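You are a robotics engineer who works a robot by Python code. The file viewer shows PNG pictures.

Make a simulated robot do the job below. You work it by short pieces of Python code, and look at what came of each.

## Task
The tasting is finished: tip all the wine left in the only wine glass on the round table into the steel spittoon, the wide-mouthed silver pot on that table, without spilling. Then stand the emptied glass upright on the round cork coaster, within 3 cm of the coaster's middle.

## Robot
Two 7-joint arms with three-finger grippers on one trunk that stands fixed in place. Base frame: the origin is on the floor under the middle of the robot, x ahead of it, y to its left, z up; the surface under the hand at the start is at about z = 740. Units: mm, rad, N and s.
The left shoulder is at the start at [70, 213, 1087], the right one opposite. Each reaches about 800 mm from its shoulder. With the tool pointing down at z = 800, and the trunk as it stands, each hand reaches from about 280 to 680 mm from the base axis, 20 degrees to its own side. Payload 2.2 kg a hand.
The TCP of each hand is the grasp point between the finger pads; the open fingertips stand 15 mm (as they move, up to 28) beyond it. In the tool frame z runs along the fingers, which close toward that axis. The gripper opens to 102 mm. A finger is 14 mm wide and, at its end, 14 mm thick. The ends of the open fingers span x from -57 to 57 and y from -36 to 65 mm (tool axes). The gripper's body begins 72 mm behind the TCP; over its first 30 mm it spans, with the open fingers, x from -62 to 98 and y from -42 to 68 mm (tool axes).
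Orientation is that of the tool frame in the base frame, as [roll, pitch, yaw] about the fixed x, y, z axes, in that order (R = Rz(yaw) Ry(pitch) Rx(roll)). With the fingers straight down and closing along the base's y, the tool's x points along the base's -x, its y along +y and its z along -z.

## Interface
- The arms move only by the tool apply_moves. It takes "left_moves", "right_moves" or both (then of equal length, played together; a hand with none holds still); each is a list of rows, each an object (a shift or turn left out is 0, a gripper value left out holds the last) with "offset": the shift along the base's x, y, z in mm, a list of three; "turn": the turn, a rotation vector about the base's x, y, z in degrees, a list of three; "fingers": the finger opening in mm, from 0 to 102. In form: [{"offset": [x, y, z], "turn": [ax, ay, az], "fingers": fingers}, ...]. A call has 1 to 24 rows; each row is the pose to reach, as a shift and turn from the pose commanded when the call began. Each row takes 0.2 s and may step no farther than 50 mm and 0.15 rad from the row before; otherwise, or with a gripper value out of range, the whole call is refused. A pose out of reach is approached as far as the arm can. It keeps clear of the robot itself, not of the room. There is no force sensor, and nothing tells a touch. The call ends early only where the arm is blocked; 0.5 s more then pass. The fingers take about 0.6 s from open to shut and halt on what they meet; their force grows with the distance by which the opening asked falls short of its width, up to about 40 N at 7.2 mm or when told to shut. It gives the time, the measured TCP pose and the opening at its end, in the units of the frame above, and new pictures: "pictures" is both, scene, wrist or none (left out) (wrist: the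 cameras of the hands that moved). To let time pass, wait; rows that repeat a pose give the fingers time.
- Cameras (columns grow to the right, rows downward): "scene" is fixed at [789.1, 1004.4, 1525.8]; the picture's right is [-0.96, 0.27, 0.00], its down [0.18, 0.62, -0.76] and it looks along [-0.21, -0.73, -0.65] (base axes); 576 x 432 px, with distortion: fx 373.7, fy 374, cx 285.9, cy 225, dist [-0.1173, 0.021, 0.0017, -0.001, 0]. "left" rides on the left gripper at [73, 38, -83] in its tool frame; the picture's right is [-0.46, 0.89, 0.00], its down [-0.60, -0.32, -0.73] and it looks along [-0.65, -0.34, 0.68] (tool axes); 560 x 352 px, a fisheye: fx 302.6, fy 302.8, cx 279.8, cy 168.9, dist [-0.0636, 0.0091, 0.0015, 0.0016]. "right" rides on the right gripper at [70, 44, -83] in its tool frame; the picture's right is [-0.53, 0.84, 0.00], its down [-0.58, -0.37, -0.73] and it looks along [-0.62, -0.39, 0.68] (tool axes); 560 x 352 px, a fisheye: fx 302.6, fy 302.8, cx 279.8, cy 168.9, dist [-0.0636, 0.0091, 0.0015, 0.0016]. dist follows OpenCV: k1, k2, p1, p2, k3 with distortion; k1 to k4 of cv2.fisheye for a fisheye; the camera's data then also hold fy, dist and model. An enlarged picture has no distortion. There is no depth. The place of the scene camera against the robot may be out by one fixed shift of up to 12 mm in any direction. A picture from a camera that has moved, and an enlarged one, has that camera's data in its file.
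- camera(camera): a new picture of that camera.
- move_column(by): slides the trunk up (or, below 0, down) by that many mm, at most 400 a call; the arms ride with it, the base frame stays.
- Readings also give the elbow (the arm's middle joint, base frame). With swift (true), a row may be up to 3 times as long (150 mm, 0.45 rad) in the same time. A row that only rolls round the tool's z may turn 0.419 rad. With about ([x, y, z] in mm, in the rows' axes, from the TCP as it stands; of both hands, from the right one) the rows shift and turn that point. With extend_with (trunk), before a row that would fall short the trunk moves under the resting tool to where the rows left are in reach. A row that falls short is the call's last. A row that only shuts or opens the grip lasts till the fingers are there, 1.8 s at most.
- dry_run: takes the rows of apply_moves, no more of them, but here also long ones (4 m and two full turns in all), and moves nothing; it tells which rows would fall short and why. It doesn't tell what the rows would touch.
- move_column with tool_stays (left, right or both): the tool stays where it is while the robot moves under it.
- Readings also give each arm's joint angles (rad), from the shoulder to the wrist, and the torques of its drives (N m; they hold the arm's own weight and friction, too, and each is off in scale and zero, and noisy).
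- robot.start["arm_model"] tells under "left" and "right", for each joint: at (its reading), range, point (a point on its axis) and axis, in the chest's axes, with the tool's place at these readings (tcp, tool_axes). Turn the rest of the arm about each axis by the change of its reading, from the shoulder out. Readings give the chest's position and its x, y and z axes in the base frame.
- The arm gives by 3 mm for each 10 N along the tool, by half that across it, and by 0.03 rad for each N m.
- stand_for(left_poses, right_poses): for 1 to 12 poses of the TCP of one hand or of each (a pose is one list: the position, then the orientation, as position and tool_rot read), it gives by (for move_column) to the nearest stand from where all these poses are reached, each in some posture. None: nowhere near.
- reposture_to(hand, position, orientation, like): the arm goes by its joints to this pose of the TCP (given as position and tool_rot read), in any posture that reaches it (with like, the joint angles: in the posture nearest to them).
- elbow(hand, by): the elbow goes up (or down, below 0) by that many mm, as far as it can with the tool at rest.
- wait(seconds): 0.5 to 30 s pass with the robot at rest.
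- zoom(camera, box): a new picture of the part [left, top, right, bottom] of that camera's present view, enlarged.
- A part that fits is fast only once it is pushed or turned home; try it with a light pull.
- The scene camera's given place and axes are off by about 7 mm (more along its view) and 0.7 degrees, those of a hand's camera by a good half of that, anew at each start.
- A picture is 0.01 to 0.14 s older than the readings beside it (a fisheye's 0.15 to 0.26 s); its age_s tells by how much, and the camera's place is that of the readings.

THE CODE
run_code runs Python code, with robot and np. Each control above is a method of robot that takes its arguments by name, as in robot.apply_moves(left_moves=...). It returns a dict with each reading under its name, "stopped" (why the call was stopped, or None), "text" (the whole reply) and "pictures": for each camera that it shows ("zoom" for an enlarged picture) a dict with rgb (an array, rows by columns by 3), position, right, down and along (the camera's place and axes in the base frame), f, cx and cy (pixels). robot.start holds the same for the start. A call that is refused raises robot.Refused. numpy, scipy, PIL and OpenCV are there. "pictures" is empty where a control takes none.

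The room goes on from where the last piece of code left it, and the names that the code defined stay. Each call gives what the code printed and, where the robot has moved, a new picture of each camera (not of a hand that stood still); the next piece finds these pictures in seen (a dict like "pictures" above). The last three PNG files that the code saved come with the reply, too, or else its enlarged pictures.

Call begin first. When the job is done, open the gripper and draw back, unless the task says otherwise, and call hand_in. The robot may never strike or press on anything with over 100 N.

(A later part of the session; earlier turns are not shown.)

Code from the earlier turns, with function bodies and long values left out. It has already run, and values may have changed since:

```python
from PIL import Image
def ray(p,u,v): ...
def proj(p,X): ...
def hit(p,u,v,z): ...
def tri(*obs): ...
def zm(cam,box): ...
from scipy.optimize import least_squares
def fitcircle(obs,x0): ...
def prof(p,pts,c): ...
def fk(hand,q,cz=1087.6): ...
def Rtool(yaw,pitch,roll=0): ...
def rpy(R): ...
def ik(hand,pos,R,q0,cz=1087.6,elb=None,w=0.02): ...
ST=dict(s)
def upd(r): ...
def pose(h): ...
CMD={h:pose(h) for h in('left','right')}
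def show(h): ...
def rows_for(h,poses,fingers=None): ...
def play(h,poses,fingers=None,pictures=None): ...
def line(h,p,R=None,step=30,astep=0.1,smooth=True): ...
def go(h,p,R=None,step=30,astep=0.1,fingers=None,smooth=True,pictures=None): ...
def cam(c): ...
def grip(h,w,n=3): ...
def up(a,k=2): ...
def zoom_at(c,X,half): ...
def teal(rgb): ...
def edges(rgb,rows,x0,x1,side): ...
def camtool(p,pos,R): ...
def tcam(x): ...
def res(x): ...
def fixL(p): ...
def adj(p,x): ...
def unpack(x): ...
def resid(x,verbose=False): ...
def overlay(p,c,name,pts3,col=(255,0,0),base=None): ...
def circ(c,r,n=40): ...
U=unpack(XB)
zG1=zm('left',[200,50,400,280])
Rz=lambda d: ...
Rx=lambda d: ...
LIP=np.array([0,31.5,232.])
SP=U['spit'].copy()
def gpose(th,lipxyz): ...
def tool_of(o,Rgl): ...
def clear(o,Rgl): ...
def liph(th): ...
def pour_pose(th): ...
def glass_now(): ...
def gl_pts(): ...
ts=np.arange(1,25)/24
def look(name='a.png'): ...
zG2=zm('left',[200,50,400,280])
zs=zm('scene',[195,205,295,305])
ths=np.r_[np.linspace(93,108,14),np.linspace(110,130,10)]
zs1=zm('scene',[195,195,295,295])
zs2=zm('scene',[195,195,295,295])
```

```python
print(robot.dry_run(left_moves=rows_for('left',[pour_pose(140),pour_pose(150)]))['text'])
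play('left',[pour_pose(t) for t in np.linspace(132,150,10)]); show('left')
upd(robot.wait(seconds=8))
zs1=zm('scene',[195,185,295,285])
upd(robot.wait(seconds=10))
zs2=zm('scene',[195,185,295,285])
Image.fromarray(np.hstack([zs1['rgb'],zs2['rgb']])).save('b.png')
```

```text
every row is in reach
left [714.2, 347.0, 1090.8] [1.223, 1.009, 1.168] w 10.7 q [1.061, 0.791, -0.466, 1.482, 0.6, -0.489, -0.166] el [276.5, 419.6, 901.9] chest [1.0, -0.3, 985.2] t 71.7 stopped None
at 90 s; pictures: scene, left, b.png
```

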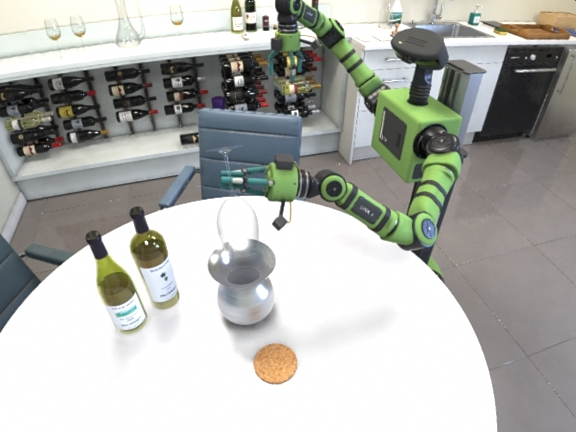

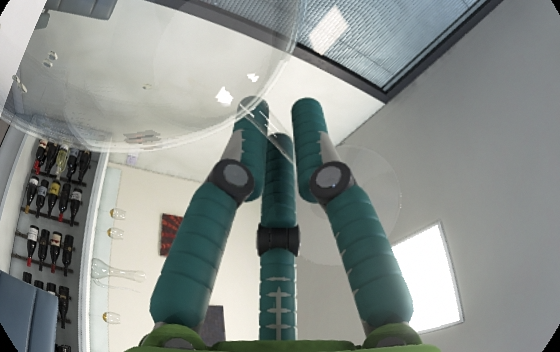

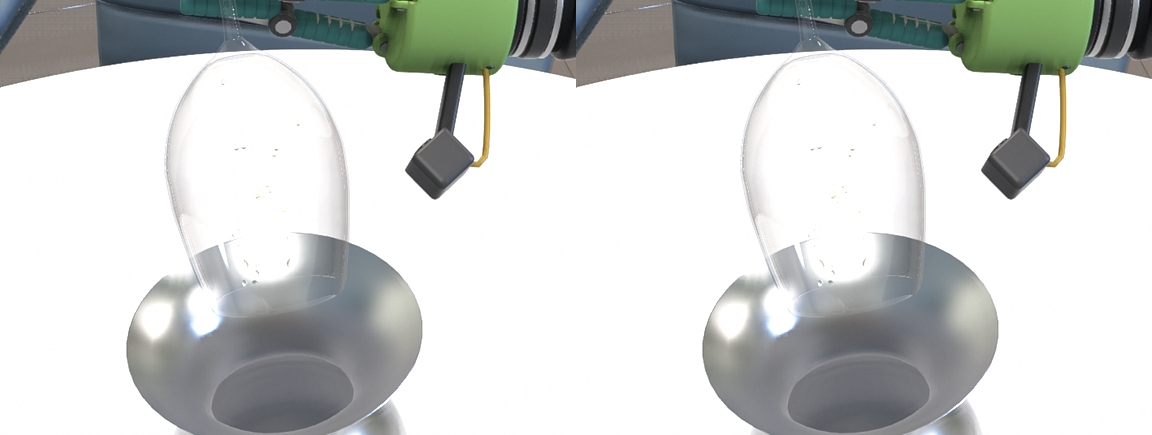

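```python
ts=np.arange(1,25)/24; sm=(1-np.cos(np.pi*ts))/2
play('left',[pour_pose(t) for t in 150-95*sm]); show('left')
play('left',[pour_pose(t) for t in 55-55*sm]); show('left')
zG3=zm('left',[200,50,400,280]); Image.fromarray(np.hstack([zG1['rgb'],zG3['rgb']])).save('b.png')
zs=zm('scene',[170,140,340,400])
im=overlay(zs,'S',None,np.vstack([circ(SP[:3],SP[3]),circ(U['coast'][:3],U['coast'][3])])); overlay(zs,'S','a.png',gl_pts(),(0,0,255),im);
```

```text
left [713.3, 255.2, 931.7] [1.713, -0.592, 1.319] w 10.7 q [1.222, 0.915, -1.168, 1.621, 0.262, -0.539, -1.066] el [264.8, 436.1, 928.4] chest [1.1, -0.4, 985.2] t 94.7 stopped None
left [712.0, 254.5, 931.7] [3.137, -1.359, 0.008] w 10.7 q [1.518, 0.881, -1.527, 1.651, 0.272, -0.794, -1.792] el [282.3, 428.7, 974.5] chest [1.0, -0.4, 985.2] t 99.9 stopped None
at 100 s; pictures: scene, left, b.png, a.png
```

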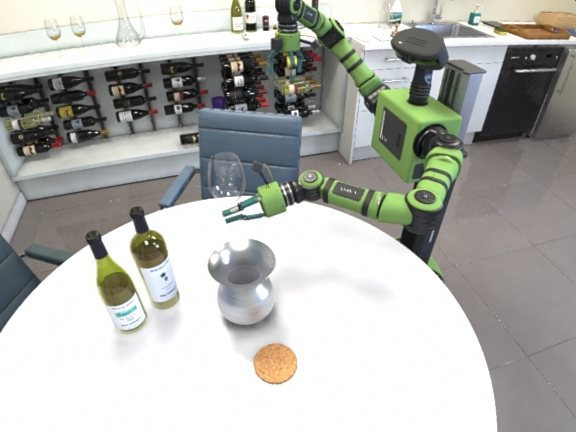

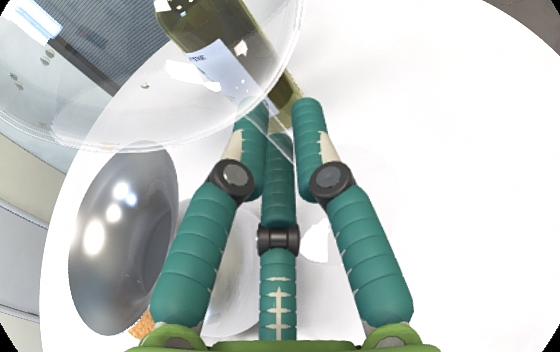

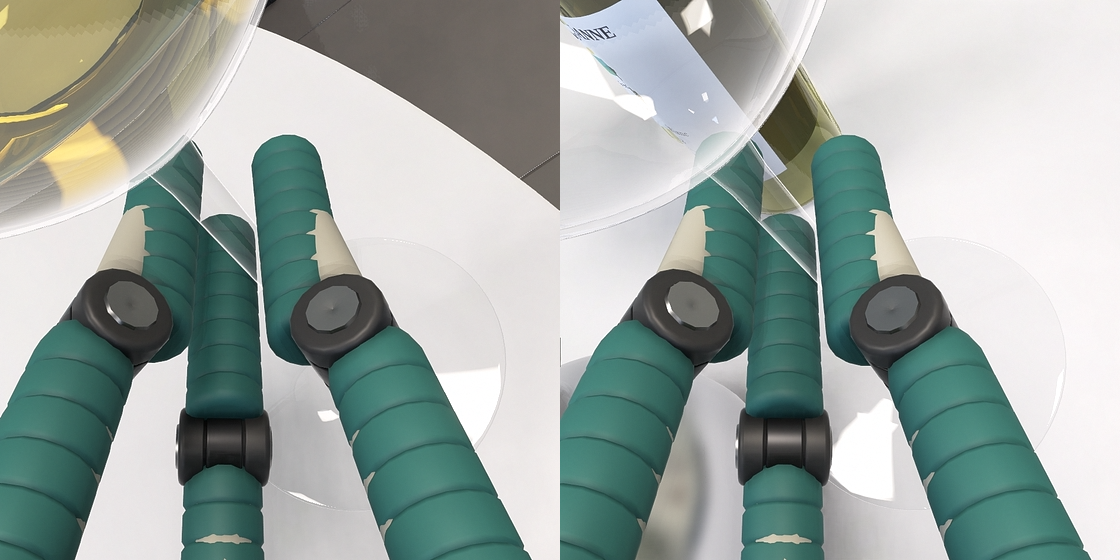

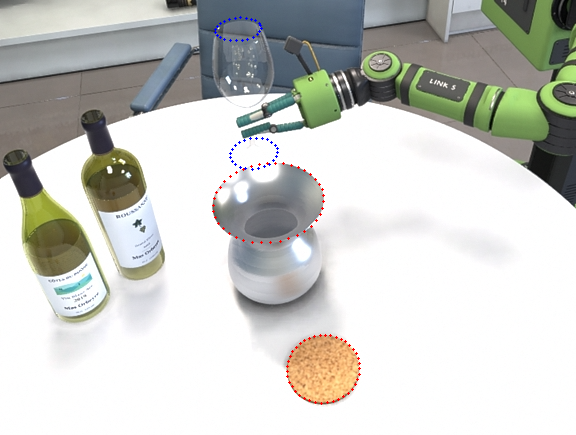

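```python
CO=U['coast'].copy(); Rc_=Rz(20)
def place_pose(zfoot,xy=None):
    xy=CO[:2] if xy is None else xy
    return tool_of(np.array([xy[0],xy[1],zfoot]),Rc_)
way=[(np.array([700,254,1040.]),CMD['left'][1]),place_pose(973),place_pose(850),place_pose(785),place_pose(743)]
print(robot.dry_run(left_moves=rows_for('left',way))['text'])
go('left',*way[0],step=25); show('left')
go('left',*way[1],step=30); show('left')
if not ST['stopped']:
    go('left',*place_pose(787),step=22); show('left')
zH=zm('left',[220,120,440,340])
zs=zm('scene',[200,240,350,400])
print(glass_now())
overlay(zH,'L','a.png',circ(CO[:3],CO[3]))
im=overlay(zs,'S',None,np.vstack([circ(SP[:3],SP[3]),circ(CO[:3],CO[3])])); overlay(zs,'S','b.png',gl_pts(),(0,0,255),im);
```

```text
every row is in reach
left [700.2, 255.1, 1039.8] [-3.136, -1.357, -0.005] w 10.7 q [1.749, 0.888, -1.51, 1.665, 0.581, -0.883, -2.009] el [280.3, 428.5, 1028.9] chest [-0.2, -0.2, 991.3] t 101.7 stopped None
left [682.2, 585.4, 1040.1] [-3.131, -1.36, 0.342] w 10.7 q [1.836, 1.147, -1.616, 1.117, 0.939, -0.541, -2.503] el [212.1, 476.8, 1026.8] chest [0.3, 0.6, 984.1] t 105.8 stopped None
left [681.8, 585.3, 854.8] [-3.137, -1.36, 0.346] w 10.7 q [1.251, 1.154, -1.382, 1.136, 0.147, -0.326, -1.731] el [214.8, 479.5, 945.6] chest [0.4, 0.6, 984.1] t 109.0 stopped None
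(array([687.487, 583.709, 787.79 ]), array([[ 0.939, -0.343,  0.002],
       [ 0.343,  0.939, -0.   ],
       [-0.001,  0.001,  1.   ]]))
at 109 s; pictures: scene, left, a.png, b.png
```

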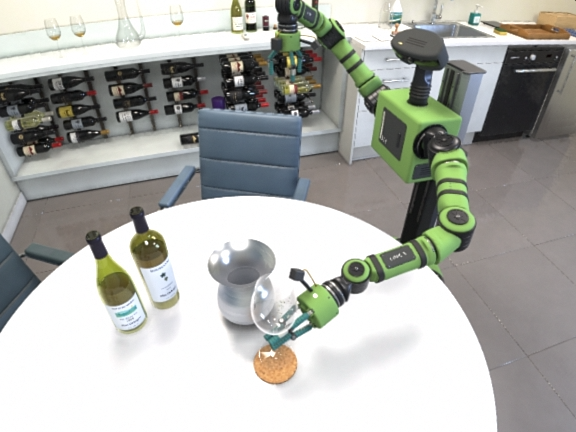

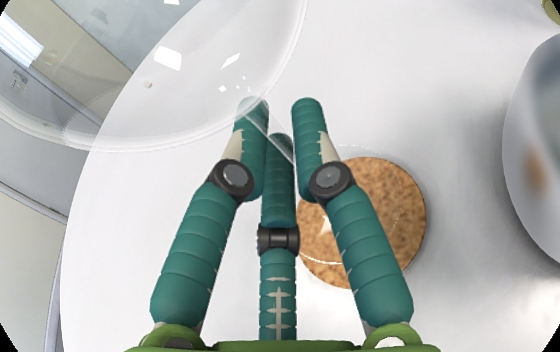

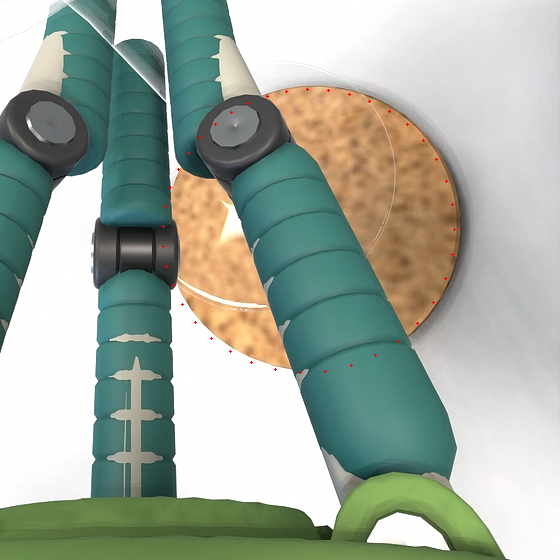

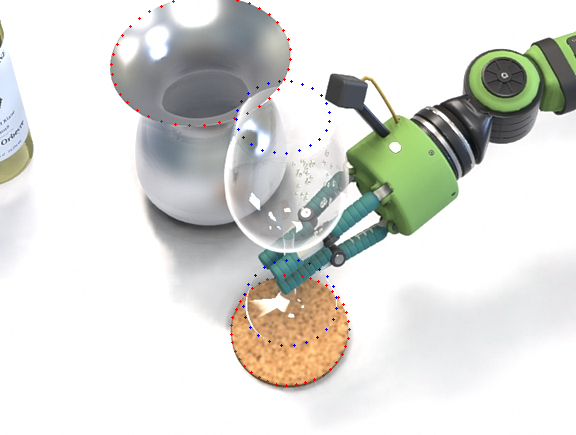

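```python
pts=[(300,86),(400,108),(448,180),(456,240),(430,308),(280,368),(220,343),(180,292)]
H=np.array([hit(adj(zH,U['L']),u,v,746)[:2] for u,v in pts])
oo=least_squares(lambda x:np.hypot(H[:,0]-x[0],H[:,1]-x[1])-x[2],[690,582,50]); print(oo.x,oo.fun.round(1))
xy=(oo.x[:2]+CO[:2])/2+[0.5,-1]
go('left',*place_pose(756,xy),step=10)
def rep(z): print(z,round(glass_now()[0][2],1),ST['left_position'],ST['left_tool_rot'],ST['left_joint torques'])
rep(756)
for z in (753,751,749,747.5):
    play('left',[place_pose(z,xy)]*2); rep(z)
zI=zm('left',[240,120,440,320]); zs=zm('scene',[235,320,315,400])
```

```text
[689.031 581.757  50.46 ] [-0.3  1.2 -0.8 -0.3 -0.   0.4  0.5 -0.7]
756 755.4 [682.2, 584.4, 822.4] [-3.133, -1.359, 0.343] [15.15, 5.21, 8.15, -0.65, -0.68, 0.12, -0.06]
753 753.7 [683.2, 584.4, 820.7] [-3.133, -1.359, 0.344] [14.86, 5.49, 8.09, -0.53, -0.63, 0.12, -0.07]
751 752.1 [683.8, 584.8, 819.1] [-3.138, -1.36, 0.348] [15.11, 5.44, 8.26, -0.38, -0.68, 0.05, -0.01]
749 749.1 [683.9, 583.3, 816.1] [-3.129, -1.359, 0.34] [15.11, 5.66, 8.14, -0.49, -0.71, -0.02, 0.01]
747.5 748.4 [682.8, 583.5, 815.4] [-3.129, -1.359, 0.34] [13.63, 6.08, 7.08, 0.05, -0.49, 0.01, -0.01]
at 113 s; pictures: scene, left, 119_zoom.png, 120_zoom.png
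```

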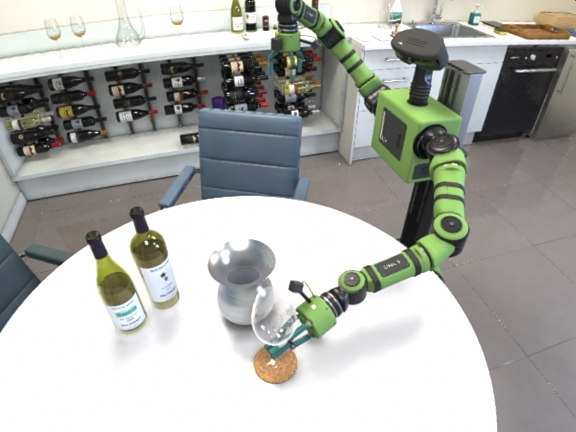

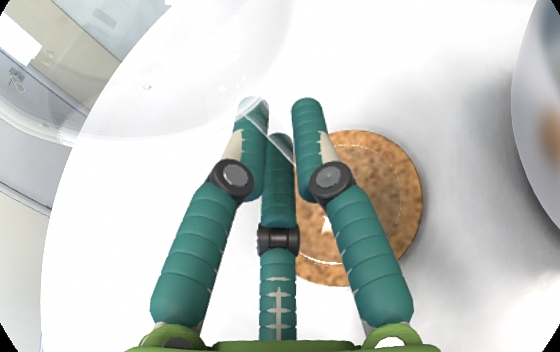

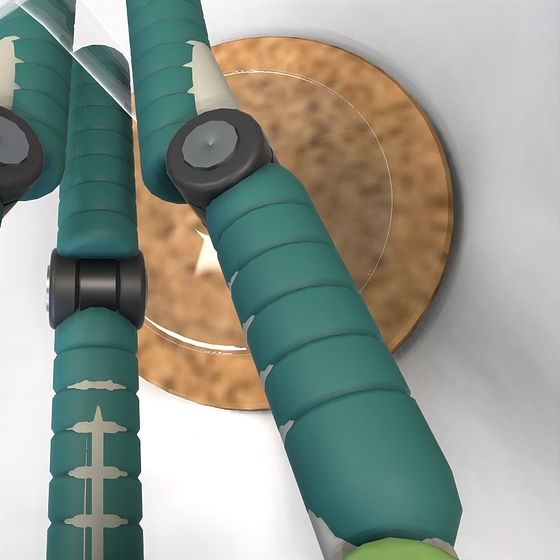

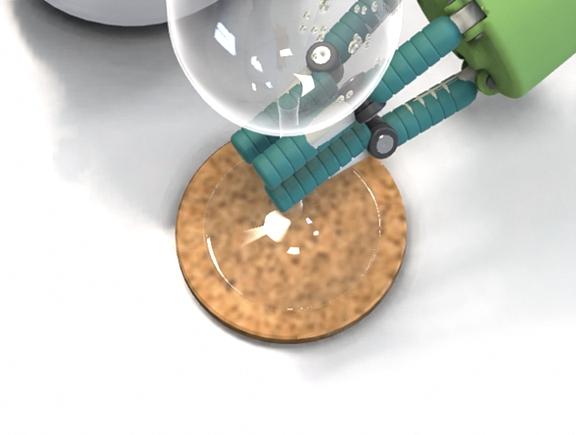

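```python
play('left',[place_pose(746.7,xy)]*2); rep(746.7)
upd(robot.apply_moves(left_moves=[{'fingers':10},{'fingers':10},{'fingers':14},{'fingers':14},{'fingers':18},{'fingers':24},{'fingers':24}])); show('left'); rep(0)
p,R=CMD['left']
go('left',p+[0,0,-5],R,step=3); grip('left',34,2); show('left')
zI=zm('left',[200,50,440,300]); zs=zm('scene',[225,275,345,395])
```

```text
746.7 748.3 [682.7, 583.3, 815.3] [-3.131, -1.359, 0.341] [13.11, 5.31, 6.43, -0.52, -0.37, 0.11, -0.01]
left [683.0, 584.3, 814.2] [3.13, -1.364, 0.363] w 21.9 q [1.08, 1.101, -1.237, 1.073, -0.079, -0.295, -1.569] el [215.3, 466.1, 918.2] chest [0.1, 0.4, 984.1] t 115.2 stopped None
0 747.2 [683.0, 584.3, 814.2] [3.13, -1.364, 0.363] [13.99, 5.63, 7.17, -0.54, -0.55, -0.04, -0.09]
left [683.0, 583.2, 808.3] [3.131, -1.363, 0.361] w 31.6 q [1.061, 1.093, -1.22, 1.063, -0.103, -0.29, -1.553] el [215.6, 472.9, 913.8] chest [0.1, 0.4, 984.1] t 116.9 stopped None
at 117 s; pictures: scene, left, 126_zoom.png, 127_zoom.png
```

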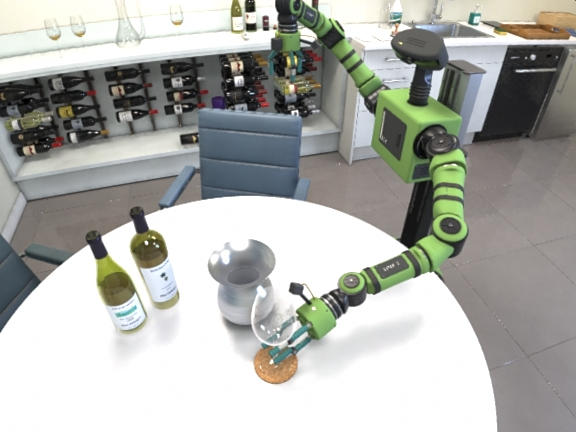

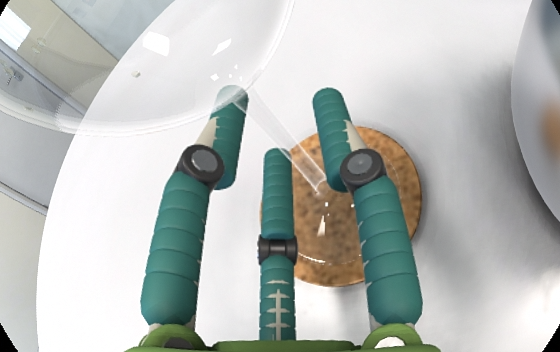

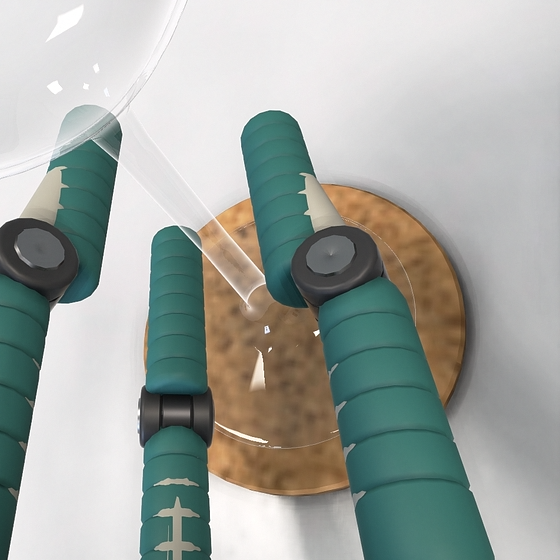

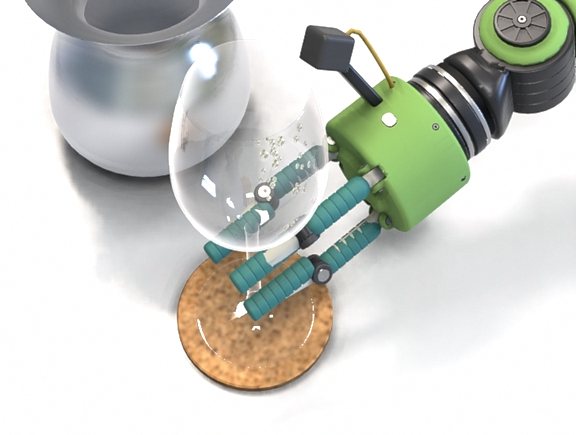

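```python
p,R=CMD['left']; fw=Rc_[:,0]
go('left',p-fw*50-R[:,1]*2+[0,0,3],R,step=9); show('left')
go('left',p-fw*140+[0,0,40],R,step=22); show('left')
zJ=zoom_at('left',[CO[0],CO[1],760],70)
go('left',[500,500,1000],R,step=30,fingers=100); show('left')
upd(robot.wait(seconds=2))
zs=zm('scene',[190,220,350,400])
zt=zm('scene',[120,160,400,400])
```

```text
left [635.4, 569.4, 813.0] [3.133, -1.363, 0.361] w 31.6 q [0.935, 1.272, -1.169, 1.388, -0.157, -0.436, -1.45] el [166.9, 492.9, 927.2] chest [0.1, 0.4, 984.1] t 119.1 stopped None
left [550.6, 537.9, 848.9] [3.129, -1.363, 0.363] w 31.6 q [0.852, 1.588, -1.166, 1.868, -0.145, -0.632, -1.337] el [92.3, 513.8, 979.4] chest [0.1, 0.4, 984.1] t 121.0 stopped None
left [498.7, 502.0, 1000.4] [3.131, -1.36, 0.361] w 97.5 q [0.906, 1.838, -0.806, 2.162, 0.511, -0.766, -1.799] el [33.8, 509.9, 1038.1] chest [0.1, 0.4, 984.1] t 123.4 stopped None
at 125 s; pictures: scene, left, 132_zoom.png, 135_zoom.png, 136_zoom.png
```

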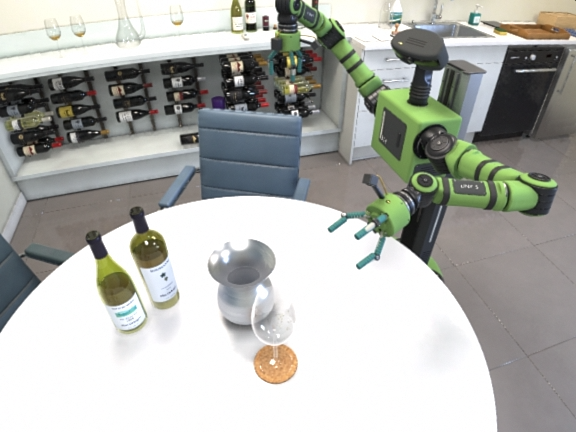

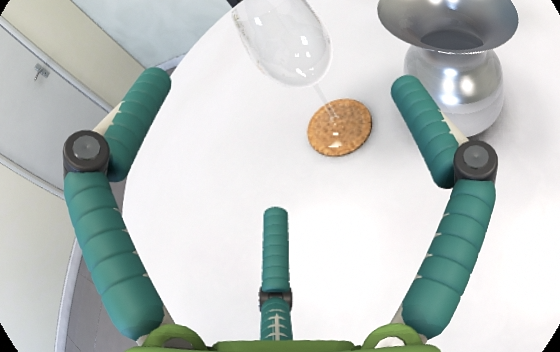

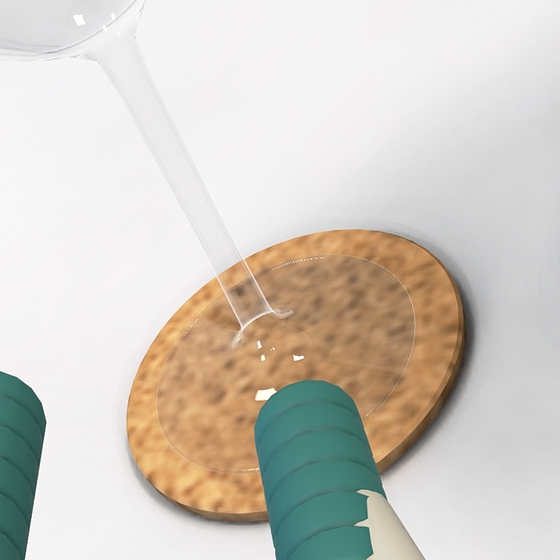

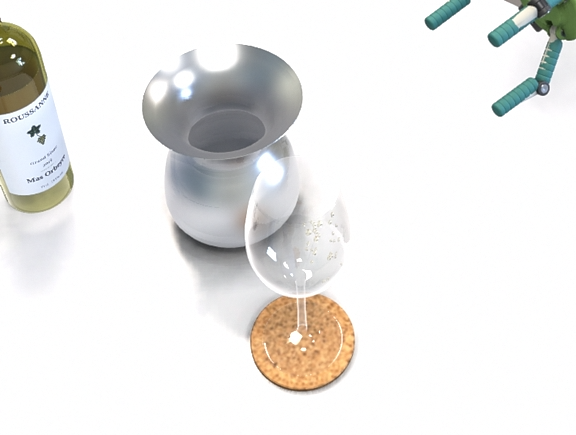

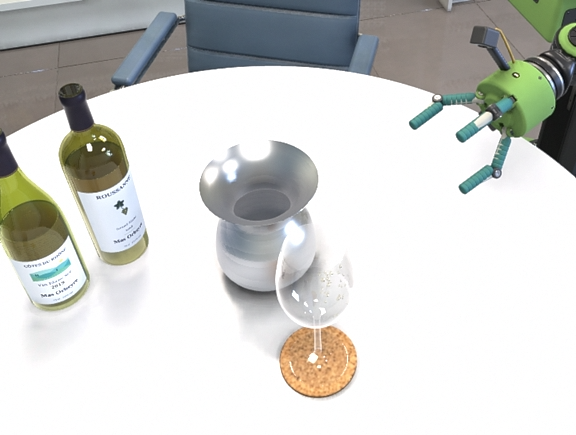

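```python
def cfit(p,pts,z):
    H=np.array([hit(p,u,v,z)[:2] for u,v in pts]); return least_squares(lambda x:np.hypot(H[:,0]-x[0],H[:,1]-x[1])-x[2],[690,582,45]).x
q=adj(zJ,U['L'])
a=cfit(q,[(157,400),(190,325),(300,261),(370,261),(414,315),(400,378),(250,470),(185,458)],749)
b=cfit(q,[(127,425),(170,322),(260,250),(350,229),(430,255),(462,320),(435,400),(240,512),(165,492)],748)
print('foot',a,'coaster',b,'offset mm',np.hypot(*(a-b)[:2]))
zK=zm('left',[220,0,400,170])
```

```text
foot [685.581 580.779  38.12 ] coaster [685.081 580.084  49.415] offset mm 0.8562488844040108
at 125 s; pictures: 138_zoom.png
```

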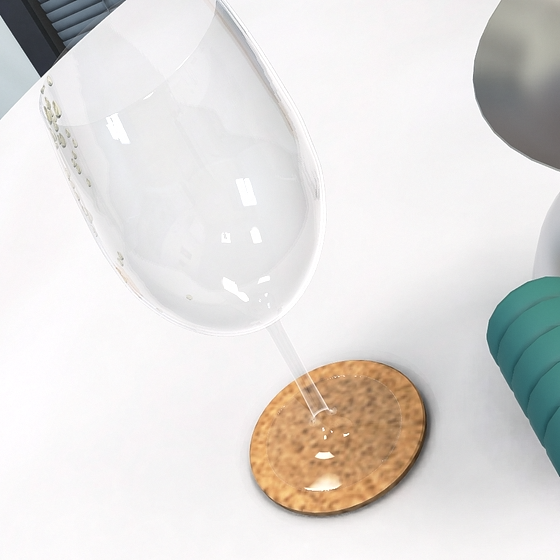

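Request:
hand_in()

```text
Handed in.
```

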